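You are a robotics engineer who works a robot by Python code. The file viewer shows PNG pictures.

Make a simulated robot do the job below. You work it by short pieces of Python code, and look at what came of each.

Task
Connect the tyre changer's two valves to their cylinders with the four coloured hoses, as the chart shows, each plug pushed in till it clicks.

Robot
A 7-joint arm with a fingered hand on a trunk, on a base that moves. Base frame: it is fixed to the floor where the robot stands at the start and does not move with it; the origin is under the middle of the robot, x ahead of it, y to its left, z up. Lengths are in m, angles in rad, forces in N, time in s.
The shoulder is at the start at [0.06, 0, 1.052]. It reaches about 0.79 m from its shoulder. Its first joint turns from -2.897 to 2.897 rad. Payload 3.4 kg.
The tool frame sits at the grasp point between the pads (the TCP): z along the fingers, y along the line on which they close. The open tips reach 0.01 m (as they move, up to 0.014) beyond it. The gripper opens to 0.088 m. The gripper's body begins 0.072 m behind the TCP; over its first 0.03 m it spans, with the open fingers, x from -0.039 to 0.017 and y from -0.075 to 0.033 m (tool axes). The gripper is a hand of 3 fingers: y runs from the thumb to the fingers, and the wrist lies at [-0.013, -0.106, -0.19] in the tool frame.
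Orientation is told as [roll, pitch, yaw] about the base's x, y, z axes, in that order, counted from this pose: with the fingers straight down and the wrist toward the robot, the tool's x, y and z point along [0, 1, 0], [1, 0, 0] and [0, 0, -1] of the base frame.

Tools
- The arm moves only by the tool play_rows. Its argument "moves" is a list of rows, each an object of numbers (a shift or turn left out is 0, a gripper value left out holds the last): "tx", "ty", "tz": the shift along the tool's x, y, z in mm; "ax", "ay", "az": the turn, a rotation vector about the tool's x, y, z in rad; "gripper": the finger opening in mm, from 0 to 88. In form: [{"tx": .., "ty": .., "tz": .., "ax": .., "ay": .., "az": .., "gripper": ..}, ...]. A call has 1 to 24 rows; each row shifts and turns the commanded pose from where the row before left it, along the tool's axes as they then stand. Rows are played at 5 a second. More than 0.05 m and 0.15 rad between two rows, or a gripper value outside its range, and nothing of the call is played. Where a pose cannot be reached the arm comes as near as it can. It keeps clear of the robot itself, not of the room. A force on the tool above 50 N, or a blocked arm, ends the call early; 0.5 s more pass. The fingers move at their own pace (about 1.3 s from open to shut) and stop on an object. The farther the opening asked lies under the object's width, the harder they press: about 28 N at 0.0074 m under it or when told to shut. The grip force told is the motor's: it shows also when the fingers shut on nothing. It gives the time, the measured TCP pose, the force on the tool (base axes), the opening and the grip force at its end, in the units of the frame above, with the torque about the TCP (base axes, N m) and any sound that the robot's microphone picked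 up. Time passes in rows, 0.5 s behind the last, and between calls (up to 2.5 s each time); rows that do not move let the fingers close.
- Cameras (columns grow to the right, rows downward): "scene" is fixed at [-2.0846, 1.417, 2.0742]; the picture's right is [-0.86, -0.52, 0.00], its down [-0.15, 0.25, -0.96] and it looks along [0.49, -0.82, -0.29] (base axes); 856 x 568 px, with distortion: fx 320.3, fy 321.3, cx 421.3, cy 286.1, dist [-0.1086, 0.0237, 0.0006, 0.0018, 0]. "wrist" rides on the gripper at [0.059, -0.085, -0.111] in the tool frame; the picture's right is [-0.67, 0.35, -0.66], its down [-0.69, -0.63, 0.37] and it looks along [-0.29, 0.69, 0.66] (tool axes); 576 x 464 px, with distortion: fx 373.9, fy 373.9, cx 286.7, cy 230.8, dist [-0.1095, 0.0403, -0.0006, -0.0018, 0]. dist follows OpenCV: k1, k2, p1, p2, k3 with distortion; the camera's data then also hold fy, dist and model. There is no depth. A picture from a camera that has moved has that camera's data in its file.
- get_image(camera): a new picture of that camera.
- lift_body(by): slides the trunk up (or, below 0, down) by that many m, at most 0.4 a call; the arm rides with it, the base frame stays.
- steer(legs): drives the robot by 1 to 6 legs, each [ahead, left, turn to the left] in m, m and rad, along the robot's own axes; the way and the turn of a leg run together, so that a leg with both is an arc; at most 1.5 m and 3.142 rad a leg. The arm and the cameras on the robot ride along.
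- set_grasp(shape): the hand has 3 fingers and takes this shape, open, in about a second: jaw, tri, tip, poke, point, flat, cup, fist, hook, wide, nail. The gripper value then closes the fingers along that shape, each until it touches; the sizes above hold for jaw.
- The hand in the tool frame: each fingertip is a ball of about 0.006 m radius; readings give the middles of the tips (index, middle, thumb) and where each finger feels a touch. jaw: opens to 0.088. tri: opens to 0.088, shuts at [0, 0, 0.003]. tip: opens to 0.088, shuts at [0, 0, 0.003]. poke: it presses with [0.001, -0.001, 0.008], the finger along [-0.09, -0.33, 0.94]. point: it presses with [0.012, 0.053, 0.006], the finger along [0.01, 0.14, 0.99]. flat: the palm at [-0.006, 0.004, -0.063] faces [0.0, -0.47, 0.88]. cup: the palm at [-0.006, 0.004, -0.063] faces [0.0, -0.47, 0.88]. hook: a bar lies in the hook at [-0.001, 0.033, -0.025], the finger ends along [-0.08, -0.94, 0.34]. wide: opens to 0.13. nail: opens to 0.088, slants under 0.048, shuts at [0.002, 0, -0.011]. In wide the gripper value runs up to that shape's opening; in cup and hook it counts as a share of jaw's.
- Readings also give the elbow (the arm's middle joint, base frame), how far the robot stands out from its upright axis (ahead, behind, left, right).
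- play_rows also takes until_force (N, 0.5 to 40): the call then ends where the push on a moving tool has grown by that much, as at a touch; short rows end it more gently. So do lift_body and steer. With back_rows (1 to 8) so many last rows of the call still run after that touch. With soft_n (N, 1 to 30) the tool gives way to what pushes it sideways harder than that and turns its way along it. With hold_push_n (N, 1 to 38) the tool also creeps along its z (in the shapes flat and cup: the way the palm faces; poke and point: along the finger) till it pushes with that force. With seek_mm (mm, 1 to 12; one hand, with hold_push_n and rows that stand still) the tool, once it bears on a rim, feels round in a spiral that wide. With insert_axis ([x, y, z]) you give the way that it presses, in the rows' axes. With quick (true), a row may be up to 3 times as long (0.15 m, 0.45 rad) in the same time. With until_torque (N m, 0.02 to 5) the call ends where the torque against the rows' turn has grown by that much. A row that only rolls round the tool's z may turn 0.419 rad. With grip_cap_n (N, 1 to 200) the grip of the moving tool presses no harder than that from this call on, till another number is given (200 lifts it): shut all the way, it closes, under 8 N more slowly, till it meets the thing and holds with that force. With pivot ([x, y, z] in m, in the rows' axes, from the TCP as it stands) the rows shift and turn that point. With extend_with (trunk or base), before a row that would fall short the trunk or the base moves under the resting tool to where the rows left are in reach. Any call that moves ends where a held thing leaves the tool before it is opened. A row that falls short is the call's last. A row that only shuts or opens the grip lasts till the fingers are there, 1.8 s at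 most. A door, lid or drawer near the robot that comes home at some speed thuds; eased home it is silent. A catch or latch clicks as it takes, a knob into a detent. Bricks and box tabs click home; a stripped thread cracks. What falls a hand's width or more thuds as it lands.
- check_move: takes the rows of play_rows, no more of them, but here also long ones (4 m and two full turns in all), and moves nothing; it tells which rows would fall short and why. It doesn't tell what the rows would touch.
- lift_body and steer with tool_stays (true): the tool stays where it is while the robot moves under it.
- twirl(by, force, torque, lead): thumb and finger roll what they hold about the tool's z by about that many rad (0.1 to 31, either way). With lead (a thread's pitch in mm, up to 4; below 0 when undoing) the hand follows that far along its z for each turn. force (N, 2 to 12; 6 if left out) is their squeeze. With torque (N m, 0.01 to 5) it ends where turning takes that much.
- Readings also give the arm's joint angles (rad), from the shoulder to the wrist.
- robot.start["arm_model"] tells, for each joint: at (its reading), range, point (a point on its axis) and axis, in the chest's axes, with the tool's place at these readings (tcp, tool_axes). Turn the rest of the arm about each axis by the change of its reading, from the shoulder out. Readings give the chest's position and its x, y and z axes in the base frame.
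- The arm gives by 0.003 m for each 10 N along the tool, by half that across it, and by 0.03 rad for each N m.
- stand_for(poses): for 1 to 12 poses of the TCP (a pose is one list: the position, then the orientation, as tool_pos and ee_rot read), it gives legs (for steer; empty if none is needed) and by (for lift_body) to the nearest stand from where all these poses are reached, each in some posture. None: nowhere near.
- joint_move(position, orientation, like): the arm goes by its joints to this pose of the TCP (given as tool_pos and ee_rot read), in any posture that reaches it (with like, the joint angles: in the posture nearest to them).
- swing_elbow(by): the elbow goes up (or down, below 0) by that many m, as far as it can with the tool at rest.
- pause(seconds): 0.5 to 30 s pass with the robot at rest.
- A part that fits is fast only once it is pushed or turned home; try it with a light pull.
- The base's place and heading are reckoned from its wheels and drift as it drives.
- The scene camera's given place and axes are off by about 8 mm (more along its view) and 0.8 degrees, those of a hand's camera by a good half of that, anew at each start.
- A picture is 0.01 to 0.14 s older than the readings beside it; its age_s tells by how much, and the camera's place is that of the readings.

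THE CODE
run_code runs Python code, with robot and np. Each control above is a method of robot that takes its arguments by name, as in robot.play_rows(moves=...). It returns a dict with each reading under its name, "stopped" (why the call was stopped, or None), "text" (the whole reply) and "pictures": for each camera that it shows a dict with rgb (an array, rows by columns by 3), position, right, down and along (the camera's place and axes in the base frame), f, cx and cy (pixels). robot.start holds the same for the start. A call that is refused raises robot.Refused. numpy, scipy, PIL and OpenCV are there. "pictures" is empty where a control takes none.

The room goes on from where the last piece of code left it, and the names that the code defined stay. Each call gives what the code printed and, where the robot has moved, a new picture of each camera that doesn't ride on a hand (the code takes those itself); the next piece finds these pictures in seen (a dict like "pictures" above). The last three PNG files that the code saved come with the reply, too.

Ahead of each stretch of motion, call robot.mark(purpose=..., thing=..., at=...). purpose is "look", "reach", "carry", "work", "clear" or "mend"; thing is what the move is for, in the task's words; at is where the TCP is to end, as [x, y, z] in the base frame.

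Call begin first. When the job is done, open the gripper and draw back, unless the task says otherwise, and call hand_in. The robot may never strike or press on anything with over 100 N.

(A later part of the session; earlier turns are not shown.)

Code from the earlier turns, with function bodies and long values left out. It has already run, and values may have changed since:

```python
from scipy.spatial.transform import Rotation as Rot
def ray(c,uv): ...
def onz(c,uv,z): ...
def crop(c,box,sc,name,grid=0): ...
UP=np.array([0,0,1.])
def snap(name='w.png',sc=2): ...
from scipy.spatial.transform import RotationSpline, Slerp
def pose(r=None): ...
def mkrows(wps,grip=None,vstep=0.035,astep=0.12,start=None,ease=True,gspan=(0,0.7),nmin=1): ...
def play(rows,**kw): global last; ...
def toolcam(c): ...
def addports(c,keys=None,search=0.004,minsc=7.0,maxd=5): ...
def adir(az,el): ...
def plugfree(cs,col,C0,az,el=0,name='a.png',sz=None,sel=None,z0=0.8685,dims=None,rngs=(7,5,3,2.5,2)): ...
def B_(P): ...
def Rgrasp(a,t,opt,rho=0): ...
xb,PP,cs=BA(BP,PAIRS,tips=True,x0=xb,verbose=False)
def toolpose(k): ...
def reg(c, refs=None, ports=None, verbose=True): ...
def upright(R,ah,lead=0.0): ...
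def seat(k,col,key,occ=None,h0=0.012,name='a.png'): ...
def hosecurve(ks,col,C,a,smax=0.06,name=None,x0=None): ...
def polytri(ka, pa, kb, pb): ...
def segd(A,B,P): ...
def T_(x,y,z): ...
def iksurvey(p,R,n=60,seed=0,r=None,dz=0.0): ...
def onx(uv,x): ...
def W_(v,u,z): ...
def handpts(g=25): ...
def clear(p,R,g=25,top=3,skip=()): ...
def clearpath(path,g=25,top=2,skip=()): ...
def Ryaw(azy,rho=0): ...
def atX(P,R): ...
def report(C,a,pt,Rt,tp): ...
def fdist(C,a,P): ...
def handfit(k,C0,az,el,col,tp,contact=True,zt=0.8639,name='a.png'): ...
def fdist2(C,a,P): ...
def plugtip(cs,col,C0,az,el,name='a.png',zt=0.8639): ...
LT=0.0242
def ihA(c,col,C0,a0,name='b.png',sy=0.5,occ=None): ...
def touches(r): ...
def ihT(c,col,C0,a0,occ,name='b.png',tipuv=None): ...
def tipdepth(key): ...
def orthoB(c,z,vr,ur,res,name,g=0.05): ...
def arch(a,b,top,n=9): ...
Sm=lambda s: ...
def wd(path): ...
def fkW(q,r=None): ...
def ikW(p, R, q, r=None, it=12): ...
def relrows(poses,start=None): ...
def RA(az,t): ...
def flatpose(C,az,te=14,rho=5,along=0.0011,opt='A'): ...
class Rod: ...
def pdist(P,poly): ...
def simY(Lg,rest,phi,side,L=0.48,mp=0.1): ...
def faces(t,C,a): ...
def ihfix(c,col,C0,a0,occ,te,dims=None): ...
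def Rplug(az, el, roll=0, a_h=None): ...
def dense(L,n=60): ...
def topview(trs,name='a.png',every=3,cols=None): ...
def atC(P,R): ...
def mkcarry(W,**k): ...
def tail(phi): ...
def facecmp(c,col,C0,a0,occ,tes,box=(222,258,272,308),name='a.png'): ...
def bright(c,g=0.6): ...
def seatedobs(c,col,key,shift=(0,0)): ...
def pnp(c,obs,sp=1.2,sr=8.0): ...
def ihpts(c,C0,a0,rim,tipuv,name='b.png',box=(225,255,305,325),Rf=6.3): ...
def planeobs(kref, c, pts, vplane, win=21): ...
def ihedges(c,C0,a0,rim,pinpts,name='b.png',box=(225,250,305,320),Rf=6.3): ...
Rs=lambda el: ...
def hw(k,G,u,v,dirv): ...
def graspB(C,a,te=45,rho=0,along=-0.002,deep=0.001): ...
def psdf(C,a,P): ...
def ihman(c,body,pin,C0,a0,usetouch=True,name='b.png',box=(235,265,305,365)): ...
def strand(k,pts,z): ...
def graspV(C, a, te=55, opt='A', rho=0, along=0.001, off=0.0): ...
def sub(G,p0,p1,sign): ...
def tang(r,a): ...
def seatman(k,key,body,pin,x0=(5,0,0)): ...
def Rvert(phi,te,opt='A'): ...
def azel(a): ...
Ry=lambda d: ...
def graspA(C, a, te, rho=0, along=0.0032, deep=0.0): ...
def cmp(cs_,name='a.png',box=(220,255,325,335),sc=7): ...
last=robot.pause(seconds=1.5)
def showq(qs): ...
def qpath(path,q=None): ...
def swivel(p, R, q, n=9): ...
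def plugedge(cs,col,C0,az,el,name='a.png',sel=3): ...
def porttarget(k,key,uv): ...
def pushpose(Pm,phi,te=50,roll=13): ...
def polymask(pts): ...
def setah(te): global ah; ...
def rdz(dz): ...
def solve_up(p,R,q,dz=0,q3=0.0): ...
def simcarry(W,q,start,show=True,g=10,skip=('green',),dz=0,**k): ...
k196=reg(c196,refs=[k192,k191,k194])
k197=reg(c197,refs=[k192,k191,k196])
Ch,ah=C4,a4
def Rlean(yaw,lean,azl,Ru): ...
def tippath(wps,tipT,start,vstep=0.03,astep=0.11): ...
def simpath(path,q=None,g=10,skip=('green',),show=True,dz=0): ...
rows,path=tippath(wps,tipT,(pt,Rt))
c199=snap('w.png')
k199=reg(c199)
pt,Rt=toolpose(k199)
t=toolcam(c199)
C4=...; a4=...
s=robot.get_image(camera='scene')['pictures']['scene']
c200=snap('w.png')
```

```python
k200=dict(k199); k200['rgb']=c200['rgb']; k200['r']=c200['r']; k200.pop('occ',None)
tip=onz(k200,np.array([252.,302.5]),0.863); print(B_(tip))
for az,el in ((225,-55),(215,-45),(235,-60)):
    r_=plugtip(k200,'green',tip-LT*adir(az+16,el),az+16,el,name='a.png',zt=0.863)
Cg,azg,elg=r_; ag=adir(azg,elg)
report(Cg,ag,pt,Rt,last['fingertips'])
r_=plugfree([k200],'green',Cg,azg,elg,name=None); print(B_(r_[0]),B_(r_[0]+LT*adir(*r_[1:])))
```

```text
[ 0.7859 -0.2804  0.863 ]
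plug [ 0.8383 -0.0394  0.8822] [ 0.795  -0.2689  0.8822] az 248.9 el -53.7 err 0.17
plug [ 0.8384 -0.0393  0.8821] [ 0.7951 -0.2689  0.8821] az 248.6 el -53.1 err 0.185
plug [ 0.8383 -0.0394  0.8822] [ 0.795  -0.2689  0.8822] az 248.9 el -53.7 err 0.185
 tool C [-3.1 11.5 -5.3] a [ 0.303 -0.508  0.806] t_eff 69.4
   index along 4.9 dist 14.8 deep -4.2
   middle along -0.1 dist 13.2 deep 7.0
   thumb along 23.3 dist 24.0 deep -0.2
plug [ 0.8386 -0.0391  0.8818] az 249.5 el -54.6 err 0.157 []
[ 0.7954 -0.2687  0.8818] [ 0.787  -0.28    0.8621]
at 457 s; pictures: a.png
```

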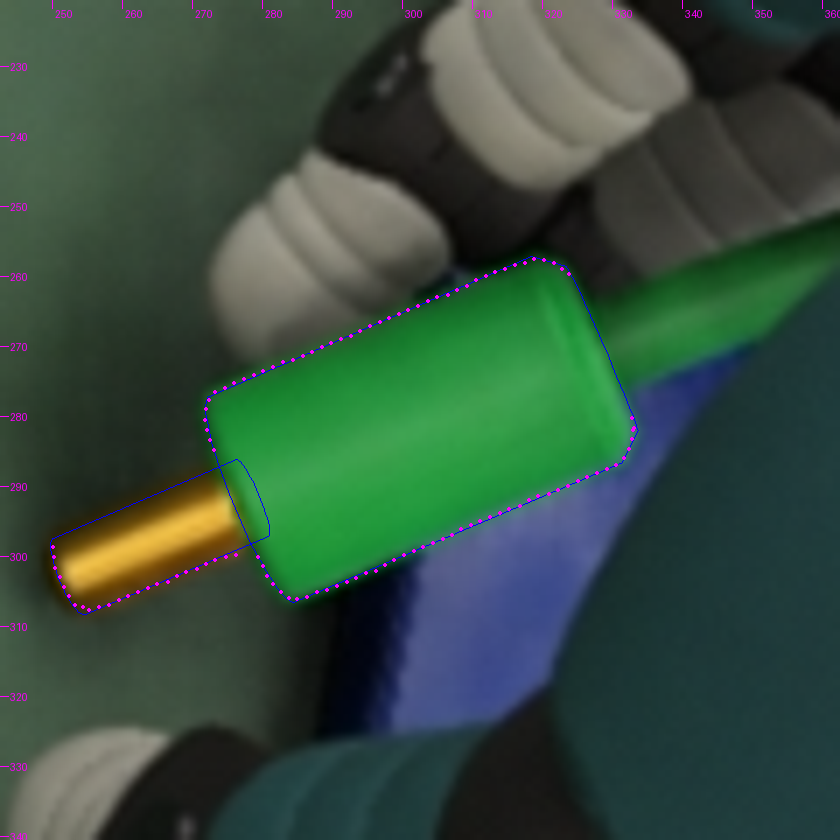

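```python
def plugclear(p,R,g,C,a,L=0.09):
    H,r,nm=handpts(g); Wd=p+H@R.T; d=Wd-C; s=d@a; e=np.linalg.norm(d-np.outer(s,a),axis=1)
    rad=np.where(np.abs(s)<0.01165,0.0068,np.where(s>0,0.0024,0.003)); dist=np.where((s<LT)&(s>-L),e-rad-r,1); i=dist.argmin(); return round(dist[i]*1e3,1),nm[i],round(s[i]*1e3)
for te,ro in ((21,-40),(21,-30),(21,-20)):
    pgg,Rgg=graspA(Cg,ag,te,ro,0.002,-0.0005)
    print(te,ro,B_(pgg),'rot',Rot.from_matrix(Rt.T@Rgg).magnitude().round(2),[(float(a),b,c) for a,b,c in clear(pgg,Rgg,24,4,('green',))])
    mkrows([(pgg,Rgg)],start=(pt,Rt)); print('  ',simpath(mkrows.path,show=False).round(2),[plugclear(p,R,28,Cg,ag) for p,R in [(pt,Rt)]+mkrows.path[::2]])
Ch=np.array([-0.001,0.001,0.0015]); 
for te in (21,30):
  setah(te)
  for phi in (180,190,200):
    R=Rplug(phi,-90,0); p=PP['p3']+UP*(LT-0.007)-R@Ch
    print(te,phi,solve_up(p,R,np.array([0.6,0.5,0,1.8,-1.8,-1.1,-0.2]))[0].round(2),[(float(a),b,c) for a,b,c in clear(p,R,10,4,('green',))])
```

```text
Traceback (most recent call last):
  File "code385", line 6, in <module>
    print(te,ro,B_(pgg),'rot',Rot.from_matrix(Rt.T@Rgg).magnitude().round(2),[(float(a),b,c) for a,b,c in clear(pgg,Rgg,24,4,('green',))])
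                              ^^^^^^^^^^^^^^^^^^^^^^^^^^^^^^^^^^^^^^^^^^^
AttributeError: 'float' object has no attribute 'round'
at 457 s; pictures: none, as the robot has not moved
```

```python
for te,ro in ((21,-40),(21,-30),(21,-20)):
    pgg,Rgg=graspA(Cg,ag,te,ro,0.002,-0.0005)
    print(te,ro,B_(pgg),'rot',round(Rot.from_matrix(Rt.T@Rgg).magnitude(),2),[(float(a),b,c) for a,b,c in clear(pgg,Rgg,24,4,('green',))])
    mkrows([(pgg,Rgg)],start=(pt,Rt)); print('  ',simpath(mkrows.path,show=False).round(2),[plugclear(p,R,28,Cg,ag) for p,R in [(pt,Rt)]+mkrows.path[::2]])
Ch=np.array([-0.001,0.001,0.0015]); 
for te in (21,30):
  setah(te)
  for phi in (180,190,200):
    R=Rplug(phi,-90,0); p=PP['p3']+UP*(LT-0.007)-R@Ch
    print(te,phi,solve_up(p,R,np.array([0.6,0.5,0,1.8,-1.8,-1.1,-0.2]))[0].round(2),[(float(a),b,c) for a,b,c in clear(p,R,10,4,('green',))])
```

```text
21 -40 [ 0.7932 -0.268   0.8839] rot 1.0 [(4.8, 'table', 'index'), (13.0, 'plate', 'middle'), (26.9, 'V12', 'middle'), (35.4, 'V34', 'thumb')]
   [ 1.07  0.45  0.84  2.17 -2.54 -0.49  0.05] [(np.float64(-7.5), 'middleP', -40), (np.float64(-5.0), 'middleP', -40), (np.float64(1.3), 'middle', -9), (np.float64(2.5), 'middle', -7), (np.float64(4.5), 'middle', -8), (np.float64(6.8), 'middle', -10), (np.float64(6.7), 'thumb', 0)]
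21 -30 [ 0.7933 -0.2684  0.8841] rot 1.05 [(6.4, 'table', 'index'), (15.0, 'plate', 'thumb'), (28.9, 'V12', 'middle'), (31.7, 'V34', 'thumb')]
   [ 1.    0.53  0.75  2.03 -2.67 -0.72  0.09] [(np.float64(-7.5), 'middleP', -40), (np.float64(-5.0), 'middleP', -40), (np.float64(0.9), 'middle', -9), (np.float64(2.2), 'middle', -7), (np.float64(4.2), 'middle', -9), (np.float64(6.7), 'middle', -10), (np.float64(6.7), 'thumb', 0)]
21 -20 [ 0.7934 -0.2687  0.8843] rot 1.13 [(8.2, 'table', 'index'), (12.6, 'plate', 'thumb'), (25.7, 'V34', 'thenar'), (31.3, 'V12', 'middle')]
   [ 0.94  0.63  0.71  1.86 -2.77 -0.94  0.12] [(np.float64(-7.5), 'middleP', -40), (np.float64(-5.2), 'middleP', -40), (np.float64(0.5), 'middle', -10), (np.float64(1.5), 'middle', -7), (np.float64(3.3), 'middle', -9), (np.float64(5.6), 'middle', -10), (np.float64(6.9), 'thumb', 1)]
21 180 [ 0.61  0.6   0.    2.01 -1.47 -1.19 -0.78] [(5.7, 'V34', 'index'), (18.4, 'table', 'cam'), (19.8, 'sp34', 'index'), (20.7, 'w4plug', 'thumb')]
21 190 [ 0.64  0.68  0.    1.85 -1.67 -1.3  -0.7 ] [(5.7, 'V34', 'index'), (15.6, 'w4plug', 'thumb'), (18.4, 'table', 'cam'), (20.2, 'sp34', 'index')]
21 200 [ 0.65  0.78  0.    1.67 -1.83 -1.42 -0.63] [(5.7, 'V34', 'index'), (8.8, 'w4plug', 'thenar'), (13.2, 'white', 'thenar'), (18.4, 'table', 'cam')]
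30 180 [ 0.59  0.55  0.    1.97 -1.6  -1.1  -0.54] [(5.9, 'V34', 'index'), (20.2, 'w4plug', 'thumb'), (21.1, 'sp34', 'index'), (24.8, 'white', 'thumb')]
30 190 [ 0.62  0.64  0.    1.82 -1.78 -1.23 -0.48] [(5.9, 'V34', 'index'), (15.1, 'w4plug', 'thumb'), (19.4, 'white', 'thenar'), (21.5, 'sp34', 'index')]
30 200 [ 0.63  0.73  0.    1.64 -1.93 -1.36 -0.44] [(5.9, 'V34', 'index'), (8.7, 'w4plug', 'thenar'), (11.5, 'white', 'thenar'), (22.2, 'sp34', 'index')]
at 457 s; pictures: none, as the robot has not moved
```

```python
pgg,Rgg=graspA(Cg,ag,21,-36,0.002,-0.0005)
robot.mark(purpose='reach',thing='green hose plug',at=list(map(float,pgg)))
Rm=Slerp([0,1],Rot.from_matrix([Rt,Rgg]))(0.5).as_matrix()
rows=mkrows([((pt+pgg)/2+UP*0.002,Rm),(pgg+UP*0.002,Rgg)],start=(pt,Rt),grip=30,gspan=(0,1)); print([clear(p,R,30,1,('green',))[0] for p,R in mkrows.path])
play(rows+[{},{}])
c201=snap('w.png'); addports(c201,maxd=9); k201=reg(c201); pt,Rt=toolpose(k201)
```

```text
[(np.float64(2.6), 'plate', 'middle'), (np.float64(4.2), 'plate', 'middle'), (np.float64(6.0), 'plate', 'middle'), (np.float64(6.8), 'table', 'index'), (np.float64(7.1), 'table', 'index'), (np.float64(7.2), 'table', 'index'), (np.float64(7.2), 'table', 'index'), (np.float64(7.1), 'table', 'index'), (np.float64(6.8), 'table', 'index'), (np.float64(6.5), 'table', 'index'), (np.float64(6.3), 'table', 'index')]
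stopped None
time_s 459.8
tool_pos [0.836, -0.0386, 0.8855]
ee_rot [-0.671, 0.354, 2.247]
contact_force [-0.1, 0.0, 0.9]
moment [0.0, 0.0, -0.02]
finger_gap 0.0305
grasp_force 0.2
fingertips [[0.0051, 0.0211, 0.0032], [-0.0094, 0.021, 0.0031], [-0.0001, -0.022, 0.0021]]
joint angles [0.998, 0.452, 0.752, 2.117, -2.539, -0.604, 0.026]
elbow [0.5554, -0.2035, 1.2795]
   mean force: [-0.2, 0.21, -0.05]
   joints allow a turn about the tool's z of: [1.745, -3.491]
   robot x, y, heading: [0.3829, -0.1507, 0.276]
   chest position: [0.3792, -0.1471, 1.0546]
A [410.6 416.8] [ 2.7 -3.8] 5.66 6.3 False
reg [ 0.5  0.2 -0.6 -2.8  1.3 -0.9] [33, 20, 22, 25] 0 tool [ 0.8355 -0.0392  0.8846] read [ 0.836  -0.0386  0.8855]
at 460 s; pictures: scene, w.png
```

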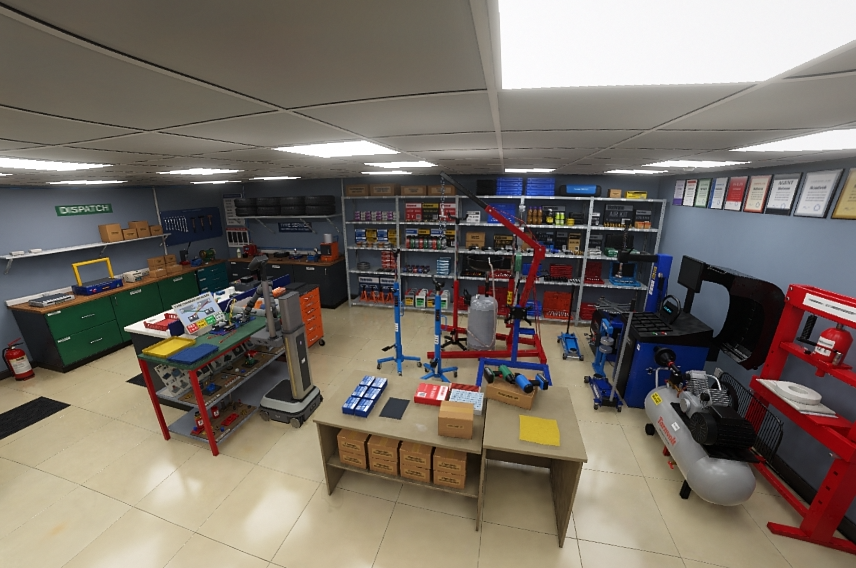

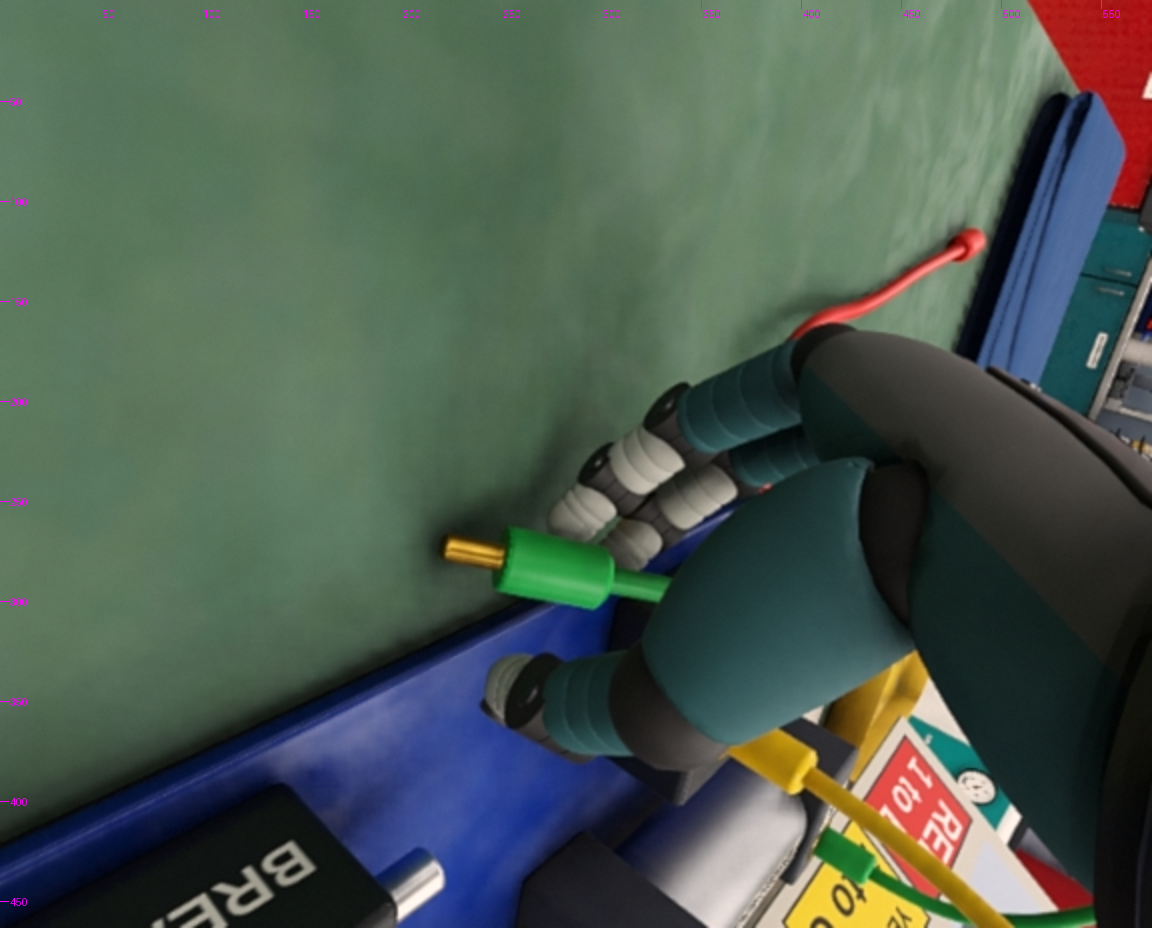

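```python
tip=onz(k201,np.array([223.,273.]),0.863); print(B_(tip))
for az,el in ((235,-42),(245,-35),(225,-48)):
    r_=plugtip(k201,'green',tip-LT*adir(az+16,el),az+16,el,name='a.png',zt=0.8632)
Cg,azg,elg=r_; ag=adir(azg,elg)
report(Cg,ag,pt,Rt,last['fingertips'])
r_=plugfree([k201],'green',Cg,azg,elg,name=None); print(B_(r_[0]),B_(r_[0]+LT*adir(*r_[1:])))
crop(bright(c201),(390,395,460,455),12,'b.png',10)
```

```text
[ 0.7856 -0.2814  0.863 ]
plug [ 0.8395 -0.0383  0.8802] [ 0.7964 -0.2682  0.8802] az 242.3 el -44.3 err 0.473
plug [ 0.8323 -0.0342  0.8773] [ 0.7907 -0.2623  0.8773] az 270.4 el -35.1 err 0.312
plug [ 0.839  -0.0391  0.8808] [ 0.7958 -0.2688  0.8808] az 242.4 el -46.5 err 0.474
 tool C [ 0.4 -0.6  5.1] a [ 0.976 -0.007  0.218] t_eff 12.6
   index along 4.0 dist 21.9 deep -2.8
   middle along -10.2 dist 21.5 deep 0.2
   thumb along -1.0 dist 21.6 deep -2.8
plug [ 0.8332 -0.0516  0.8902] az 244.5 el -24.0 err 0.439 []
[ 0.7867 -0.2793  0.8902] [ 0.772  -0.2958  0.8803]
at 460 s; pictures: a.png, b.png
```

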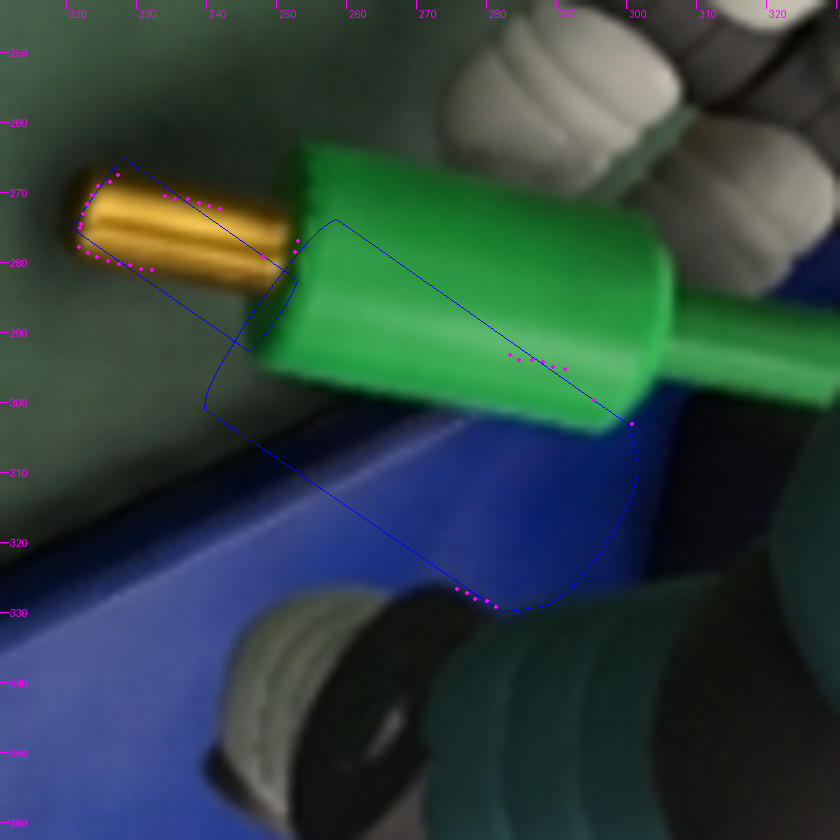

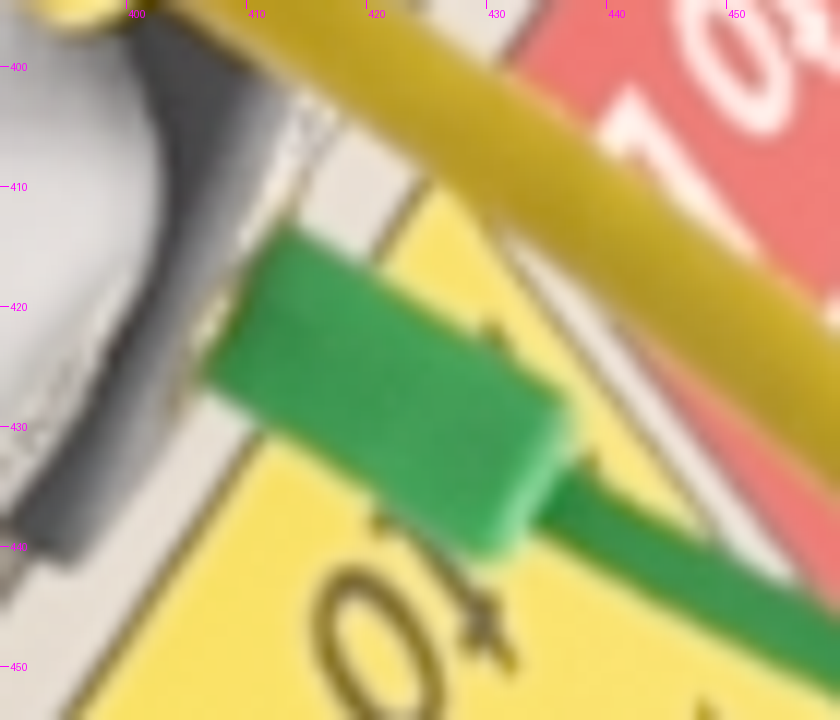

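```python
Cg,azg,elg=plugtip(k201,'green',np.array([0.8323,-0.0342,0.8773]),270.4,-35.1,name='a.png',zt=0.8634); ag=adir(azg,elg)
report(Cg,ag,pt,Rt,last['fingertips'])
r_=plugfree([k201],'green',Cg,azg,elg,name=None); print(B_(r_[0]),B_(r_[0]+LT*adir(*r_[1:])))
for te,ro in ((21,-45),(21,-35),(21,-25),(21,-15)):
    p_,R_=graspA(Cg,ag,te,ro,0.002,-0.0005)
    mkrows([(p_,R_)],start=(pt,Rt))
    print(te,ro,B_(p_),'rot',round(Rot.from_matrix(Rt.T@R_).magnitude(),2),simpath(mkrows.path,show=False).round(2),[(float(a),b,c) for a,b,c in clear(p_,R_,20,4,('green',))])
s=robot.get_image(camera='scene')['pictures']['scene']
crop(bright(s,0.8),(205,290,265,340),16,'s.png',10)
```

```text
plug [ 0.8323 -0.0343  0.8774] [ 0.7906 -0.2623  0.8774] az 270.3 el -34.8 err 0.325
 tool C [2.5 8.  4. ] a [ 0.871 -0.405  0.278] t_eff 17.7
   index along -3.2 dist 13.0 deep -1.4
   middle along -15.8 dist 7.7 deep 2.5
   thumb along 9.4 dist 28.7 deep -0.9
plug [ 0.8327 -0.0332  0.8767] az 279.5 el -50.3 err 0.393 []
[ 0.7913 -0.2615  0.8767] [ 0.7896 -0.2768  0.8581]
21 -45 [ 0.7887 -0.2614  0.8789] rot 0.43 [ 0.52  0.34  0.42  2.08 -2.86 -0.61  0.2 ] [(-1.6, 'table', 'index'), (15.5, 'plate', 'thumb'), (32.0, 'V12', 'middle'), (43.5, 'sp34', 'thumb')]
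21 -35 [ 0.7889 -0.2617  0.8792] rot 0.51 [ 0.41  0.42  0.28  1.92 -2.86 -0.86  0.14] [(0.4, 'table', 'index'), (13.0, 'plate', 'thumb'), (34.4, 'V12', 'middle'), (42.3, 'sp34', 'thumb')]
21 -25 [ 0.7891 -0.2619  0.8795] rot 0.62 [ 0.3   0.53  0.17  1.75 -2.86 -1.09  0.09] [(2.5, 'table', 'index'), (10.5, 'plate', 'thumb'), (28.8, 'yellow', 'wrist'), (35.0, 'white', 'wrist')]
21 -15 [ 0.7894 -0.2622  0.8797] rot 0.75 [ 0.22  0.65  0.08  1.56 -2.86 -1.32  0.04] [(2.1, 'white', 'wrist'), (4.8, 'table', 'index'), (8.0, 'plate', 'thumb'), (12.5, 'yellow', 'wrist')]
at 460 s; pictures: a.png, s.png
```

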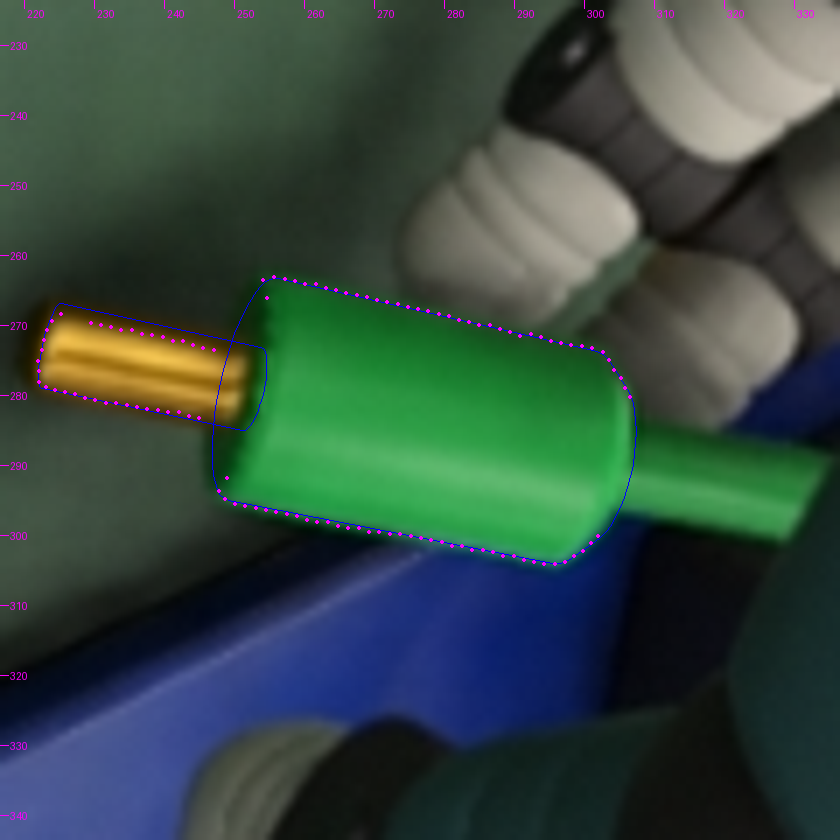

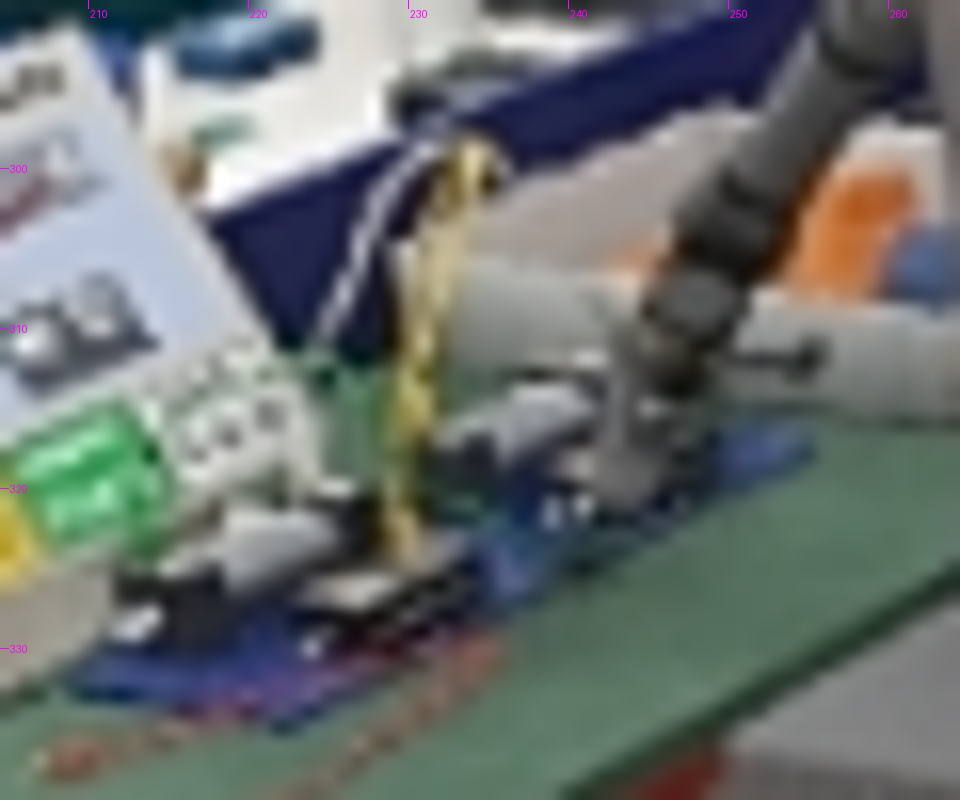

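```python
play([dict(gripper=24,tx=-1.0,ty=-0.7),dict(gripper=20,tx=-0.5,ty=-0.7),dict(gripper=16,ty=-0.8),{},{}],grip_cap_n=14)
c202=snap('w.png'); k202=reg(c202,refs=[k199,k196,k197]); pt,Rt=toolpose(k202)
cmp([c201,c202],box=(210,245,330,345),sc=6)
```

```text
stopped None
time_s 461.9
tool_pos [0.8361, -0.0393, 0.8865]
ee_rot [-0.671, 0.354, 2.247]
contact_force [-0.2, 0.2, -0.5]
moment [-0.02, 0.0, -0.01]
finger_gap 0.0163
grasp_force 0.0
fingertips [[0.0046, 0.0129, 0.0031], [-0.0089, 0.0141, 0.0029], [-0.0001, -0.0154, 0.0017]]
joint angles [0.993, 0.452, 0.747, 2.107, -2.543, -0.611, 0.035]
elbow [0.5552, -0.202, 1.2783]
   mean force: [0.15, 0.02, 0.15]
   joints allow a turn about the tool's z of: [1.92, -3.491]
   robot x, y, heading: [0.3829, -0.1507, 0.276]
   chest position: [0.3792, -0.1471, 1.0546]
reg [-0.1 -0.2  0.4 -1.5  0.7  0.5] [28] 0 tool [ 0.8374 -0.0386  0.8871] read [ 0.8361 -0.0393  0.8865]
at 462 s; pictures: scene, w.png, a.png
```

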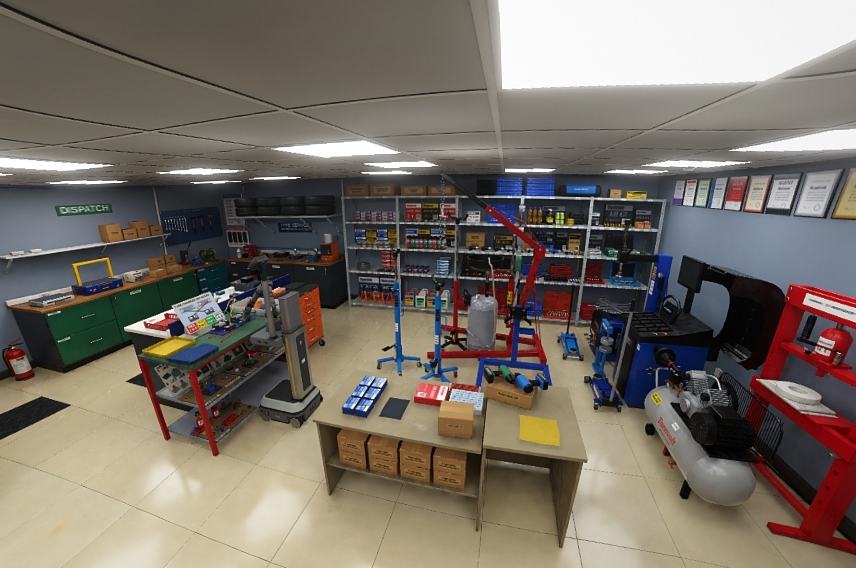

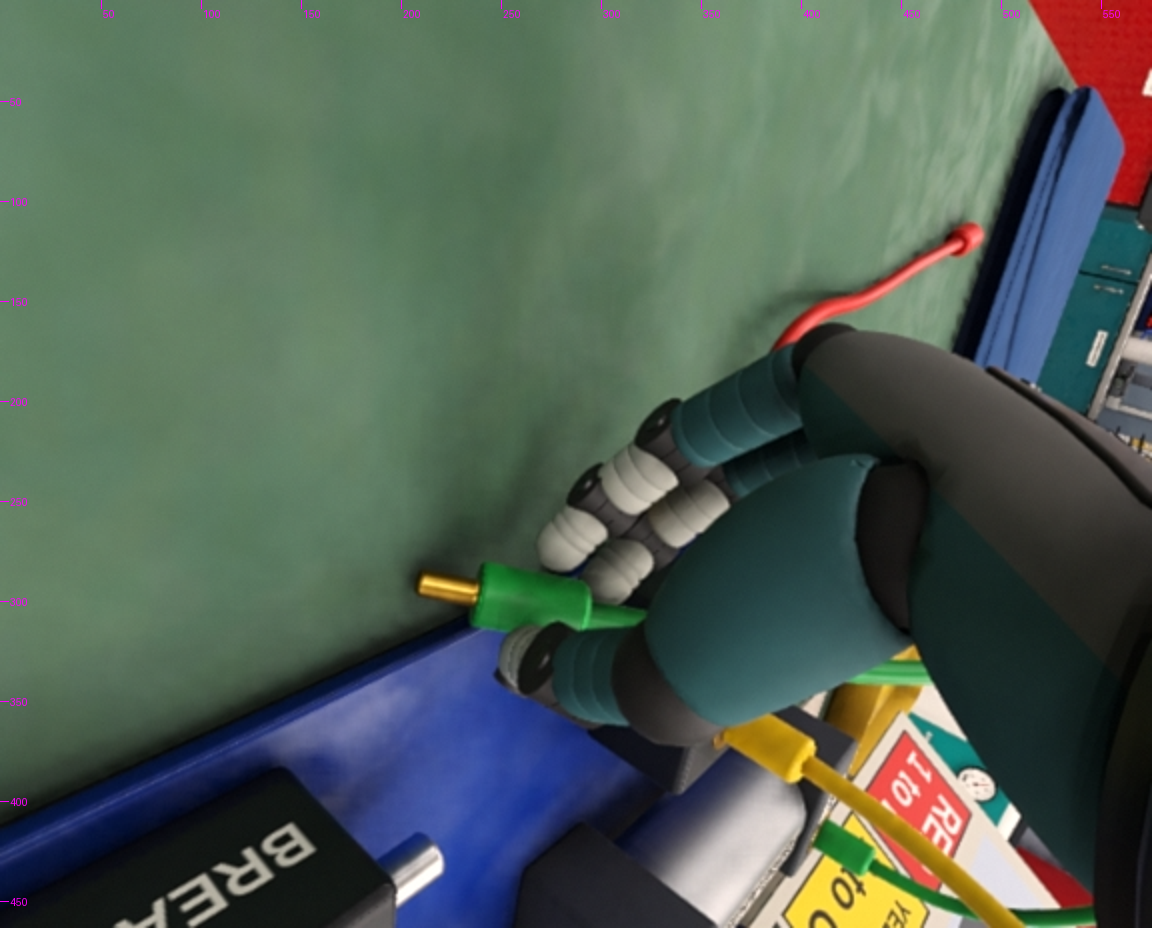

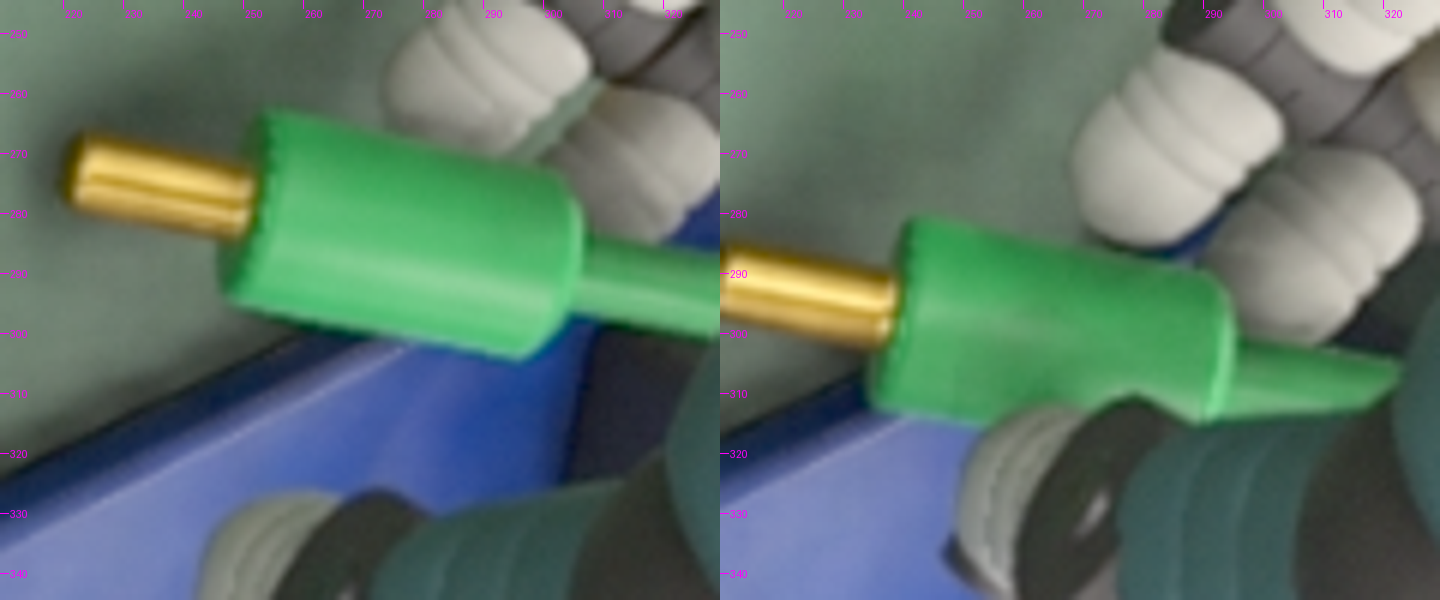

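```python
k202=reg(c202,refs=[k199,k196,k197,k201]) if np.linalg.norm(k202['position']-k201['position'])>0.006 else k202
p_,R_=pose(); off=toolpose(k201)[0]-pose(c201['r'])[0]; print('off201',off*1e3,'off202',(pt-p_)*1e3)
k202['occ']=polymask([(246,330),(252,313),(262,311),(280,309),(292,314),(320,311),(326,292),(350,272),(350,380),(270,385)])
tip=onz(k202,np.array([210.,291.]),0.8634); print(B_(tip))
for az,el in ((255,-35),(262,-30)):
    r_=plugtip(k202,'green',tip-LT*adir(az+16,el),az+16,el,name='a.png',zt=0.8634)
Cg,azg,elg=r_; ag=adir(azg,elg)
report(Cg,ag,pt,Rt,last['fingertips'])
r_=plugfree([k202],'green',Cg,azg,elg,name=None,sel=4); print(B_(r_[0]),B_(r_[0]+LT*adir(*r_[1:])))
crop(bright(c202),(195,260,335,345),8,'b.png',10)
```

```text
off201 [-0.45338695 -0.6134997  -0.94587625] off202 [1.3480571  0.69401524 0.6229818 ]
[ 0.7959 -0.2857  0.8634]
plug [ 0.8419 -0.0382  0.8803] [ 0.7988 -0.2688  0.8803] az 275.6 el -44.8 err 0.257
plug [ 0.8418 -0.0385  0.8806] [ 0.7985 -0.2691  0.8806] az 276.2 el -45.8 err 0.287
 tool C [ 1.7 -0.2  7.6] a [ 0.839 -0.302  0.453] t_eff 28.4
   index along -3.6 dist 13.7 deep -5.1
   middle along -15.4 dist 10.2 deep 0.8
   thumb along 0.4 dist 16.4 deep -4.2
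plug [ 0.8424 -0.0372  0.8794] az 278.2 el -47.8 err 0.188 []
[ 0.7995 -0.2679  0.8794] [ 0.7973 -0.284   0.8614]
at 462 s; pictures: a.png, b.png
```

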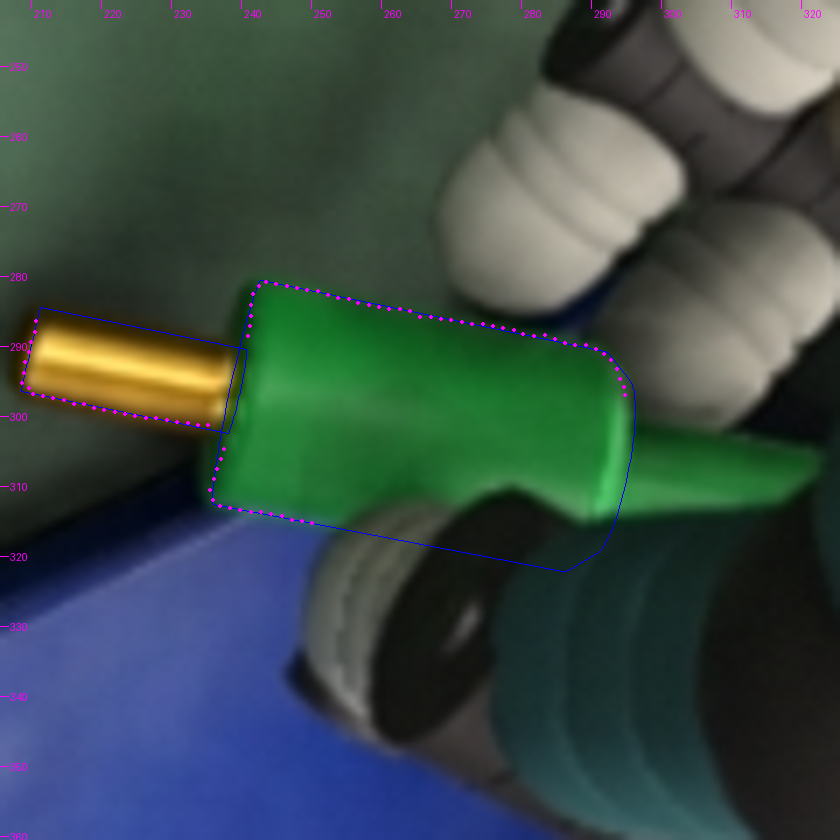

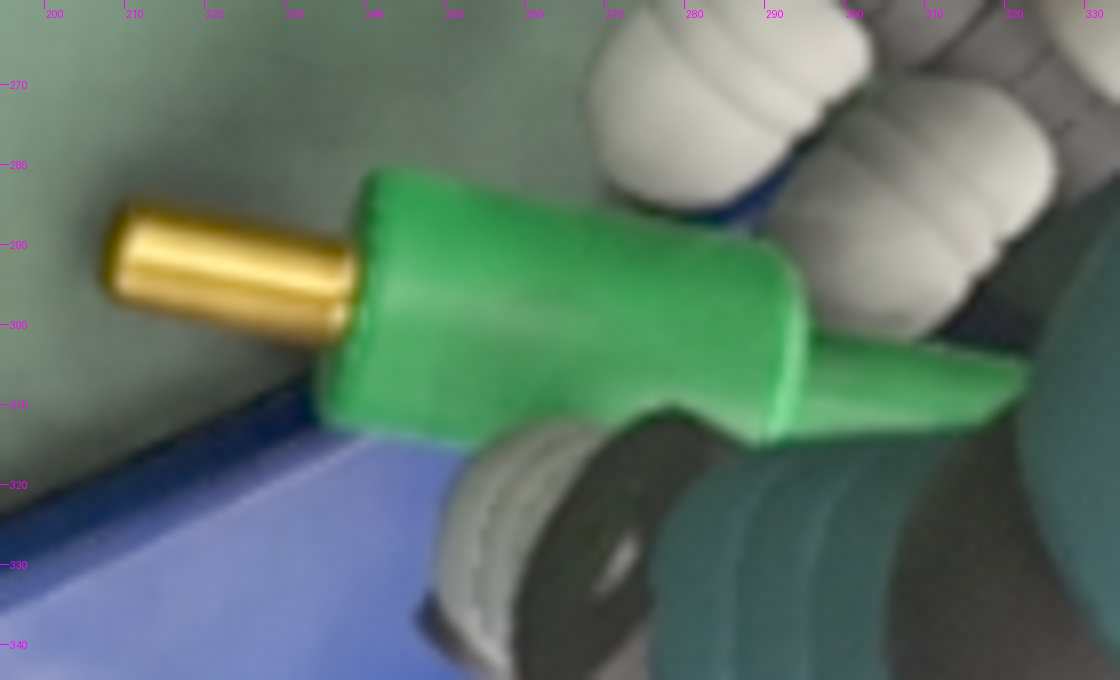

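```python
play([dict(gripper=25),{},{},{}],grip_cap_n=14)
c203=snap('w.png'); k203=dict(k202); k203['rgb']=c203['rgb']; k203['r']=c203['r']
k203['occ']=polymask([(240,340),(246,324),(258,321),(278,319),(292,324),(320,318),(326,292),(350,272),(350,380),(270,385)])
cmp([c202,c203],box=(200,245,330,345),sc=6)
```

```text
stopped None
time_s 463.1
tool_pos [0.8361, -0.0393, 0.8864]
ee_rot [-0.671, 0.354, 2.247]
contact_force [0.3, -0.3, 0.2]
moment [-0.03, 0.02, 0.0]
finger_gap 0.0255
grasp_force 0.1
fingertips [[0.0049, 0.019, 0.0036], [-0.0095, 0.0187, 0.0023], [-0.0005, -0.0191, 0.002]]
joint angles [0.993, 0.452, 0.747, 2.107, -2.543, -0.611, 0.035]
elbow [0.5552, -0.202, 1.2783]
   mean force: [0.1, 0.09, -0.05]
   joints allow a turn about the tool's z of: [1.92, -3.491]
   robot x, y, heading: [0.3829, -0.1507, 0.276]
   chest position: [0.3792, -0.1471, 1.0546]
at 463 s; pictures: scene, w.png, a.png
```

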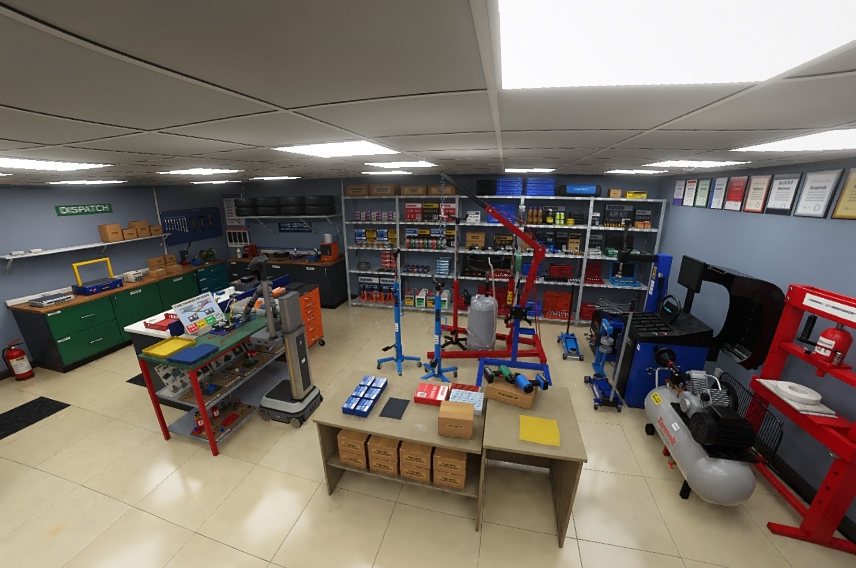

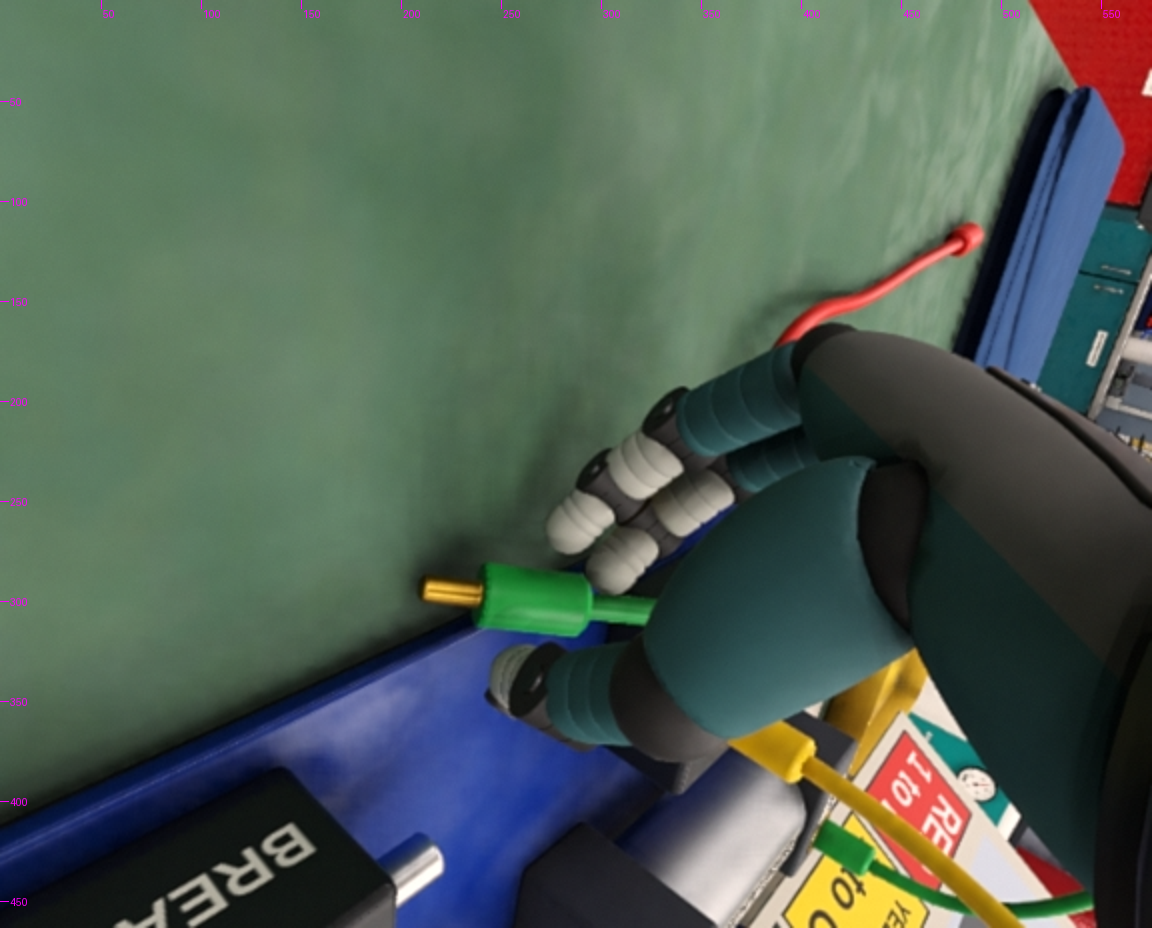

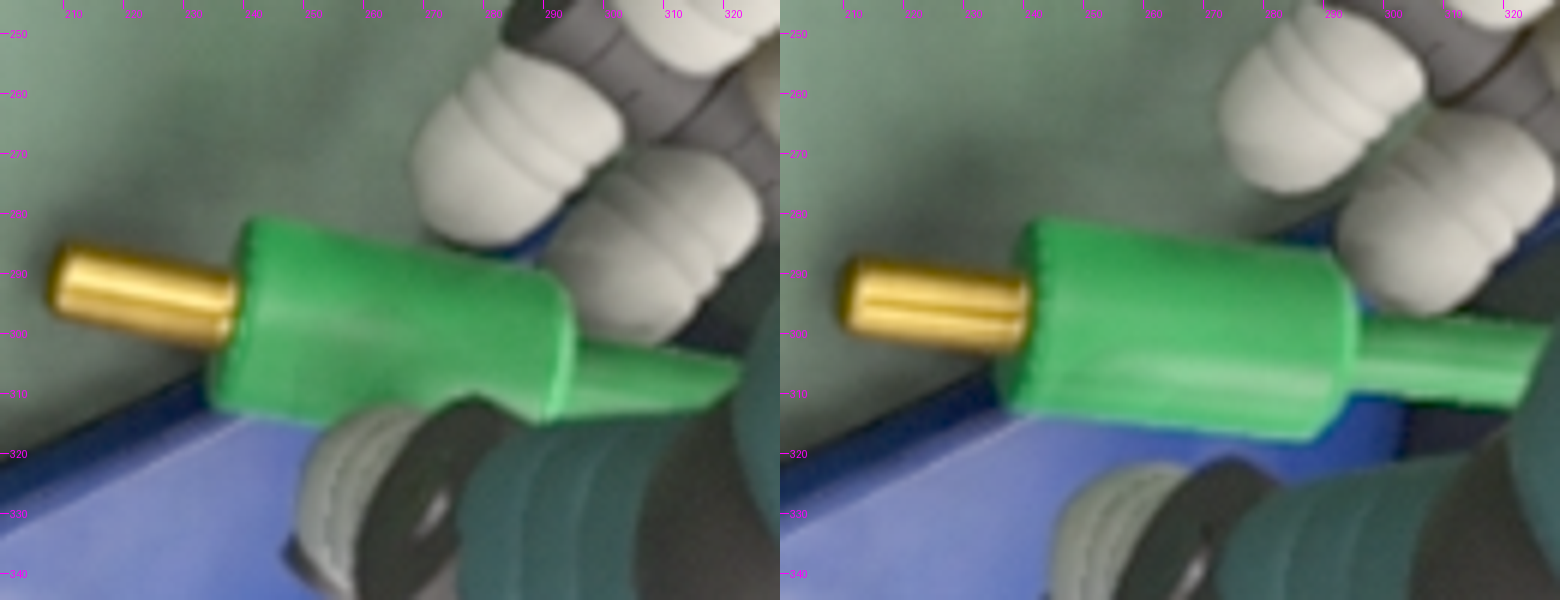

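```python
Cg,azg,elg=plugtip(k203,'green',Cg,azg+6,elg+8,name='a.png',zt=0.8634); ag=adir(azg,elg)
report(Cg,ag,pt,Rt,last['fingertips'])
r_=plugfree([k203],'green',Cg,azg,elg,name=None,sel=4); print(B_(r_[0]),B_(r_[0]+LT*adir(*r_[1:]))); report(r_[0],adir(*r_[1:]),pt,Rt,last['fingertips'])
s=robot.get_image(camera='scene')['pictures']['scene']
crop(bright(s,0.8),(205,295,255,335),20,'s.png',10)
```

```text
plug [ 0.8428 -0.0341  0.8778] [ 0.8007 -0.2651  0.8778] az 276.9 el -36.5 err 0.23
 tool C [-0.1  3.4 11.1] a [ 0.827 -0.433  0.358] t_eff 23.4
   index along -5.4 dist 17.2 deep -8.0
   middle along -17.6 dist 9.6 deep -3.9
   thumb along 6.1 dist 23.5 deep -7.4
plug [ 0.8427 -0.0343  0.8779] az 277.0 el -36.6 err 0.315 []
[ 0.8006 -0.2652  0.8779] [ 0.7976 -0.2844  0.8635]
 tool C [ 0.   3.3 11. ] a [ 0.826 -0.432  0.361] t_eff 23.6
   index along -5.4 dist 17.2 deep -7.8
   middle along -17.6 dist 9.6 deep -3.7
   thumb along 6.0 dist 23.3 deep -7.2
at 463 s; pictures: a.png, s.png
```

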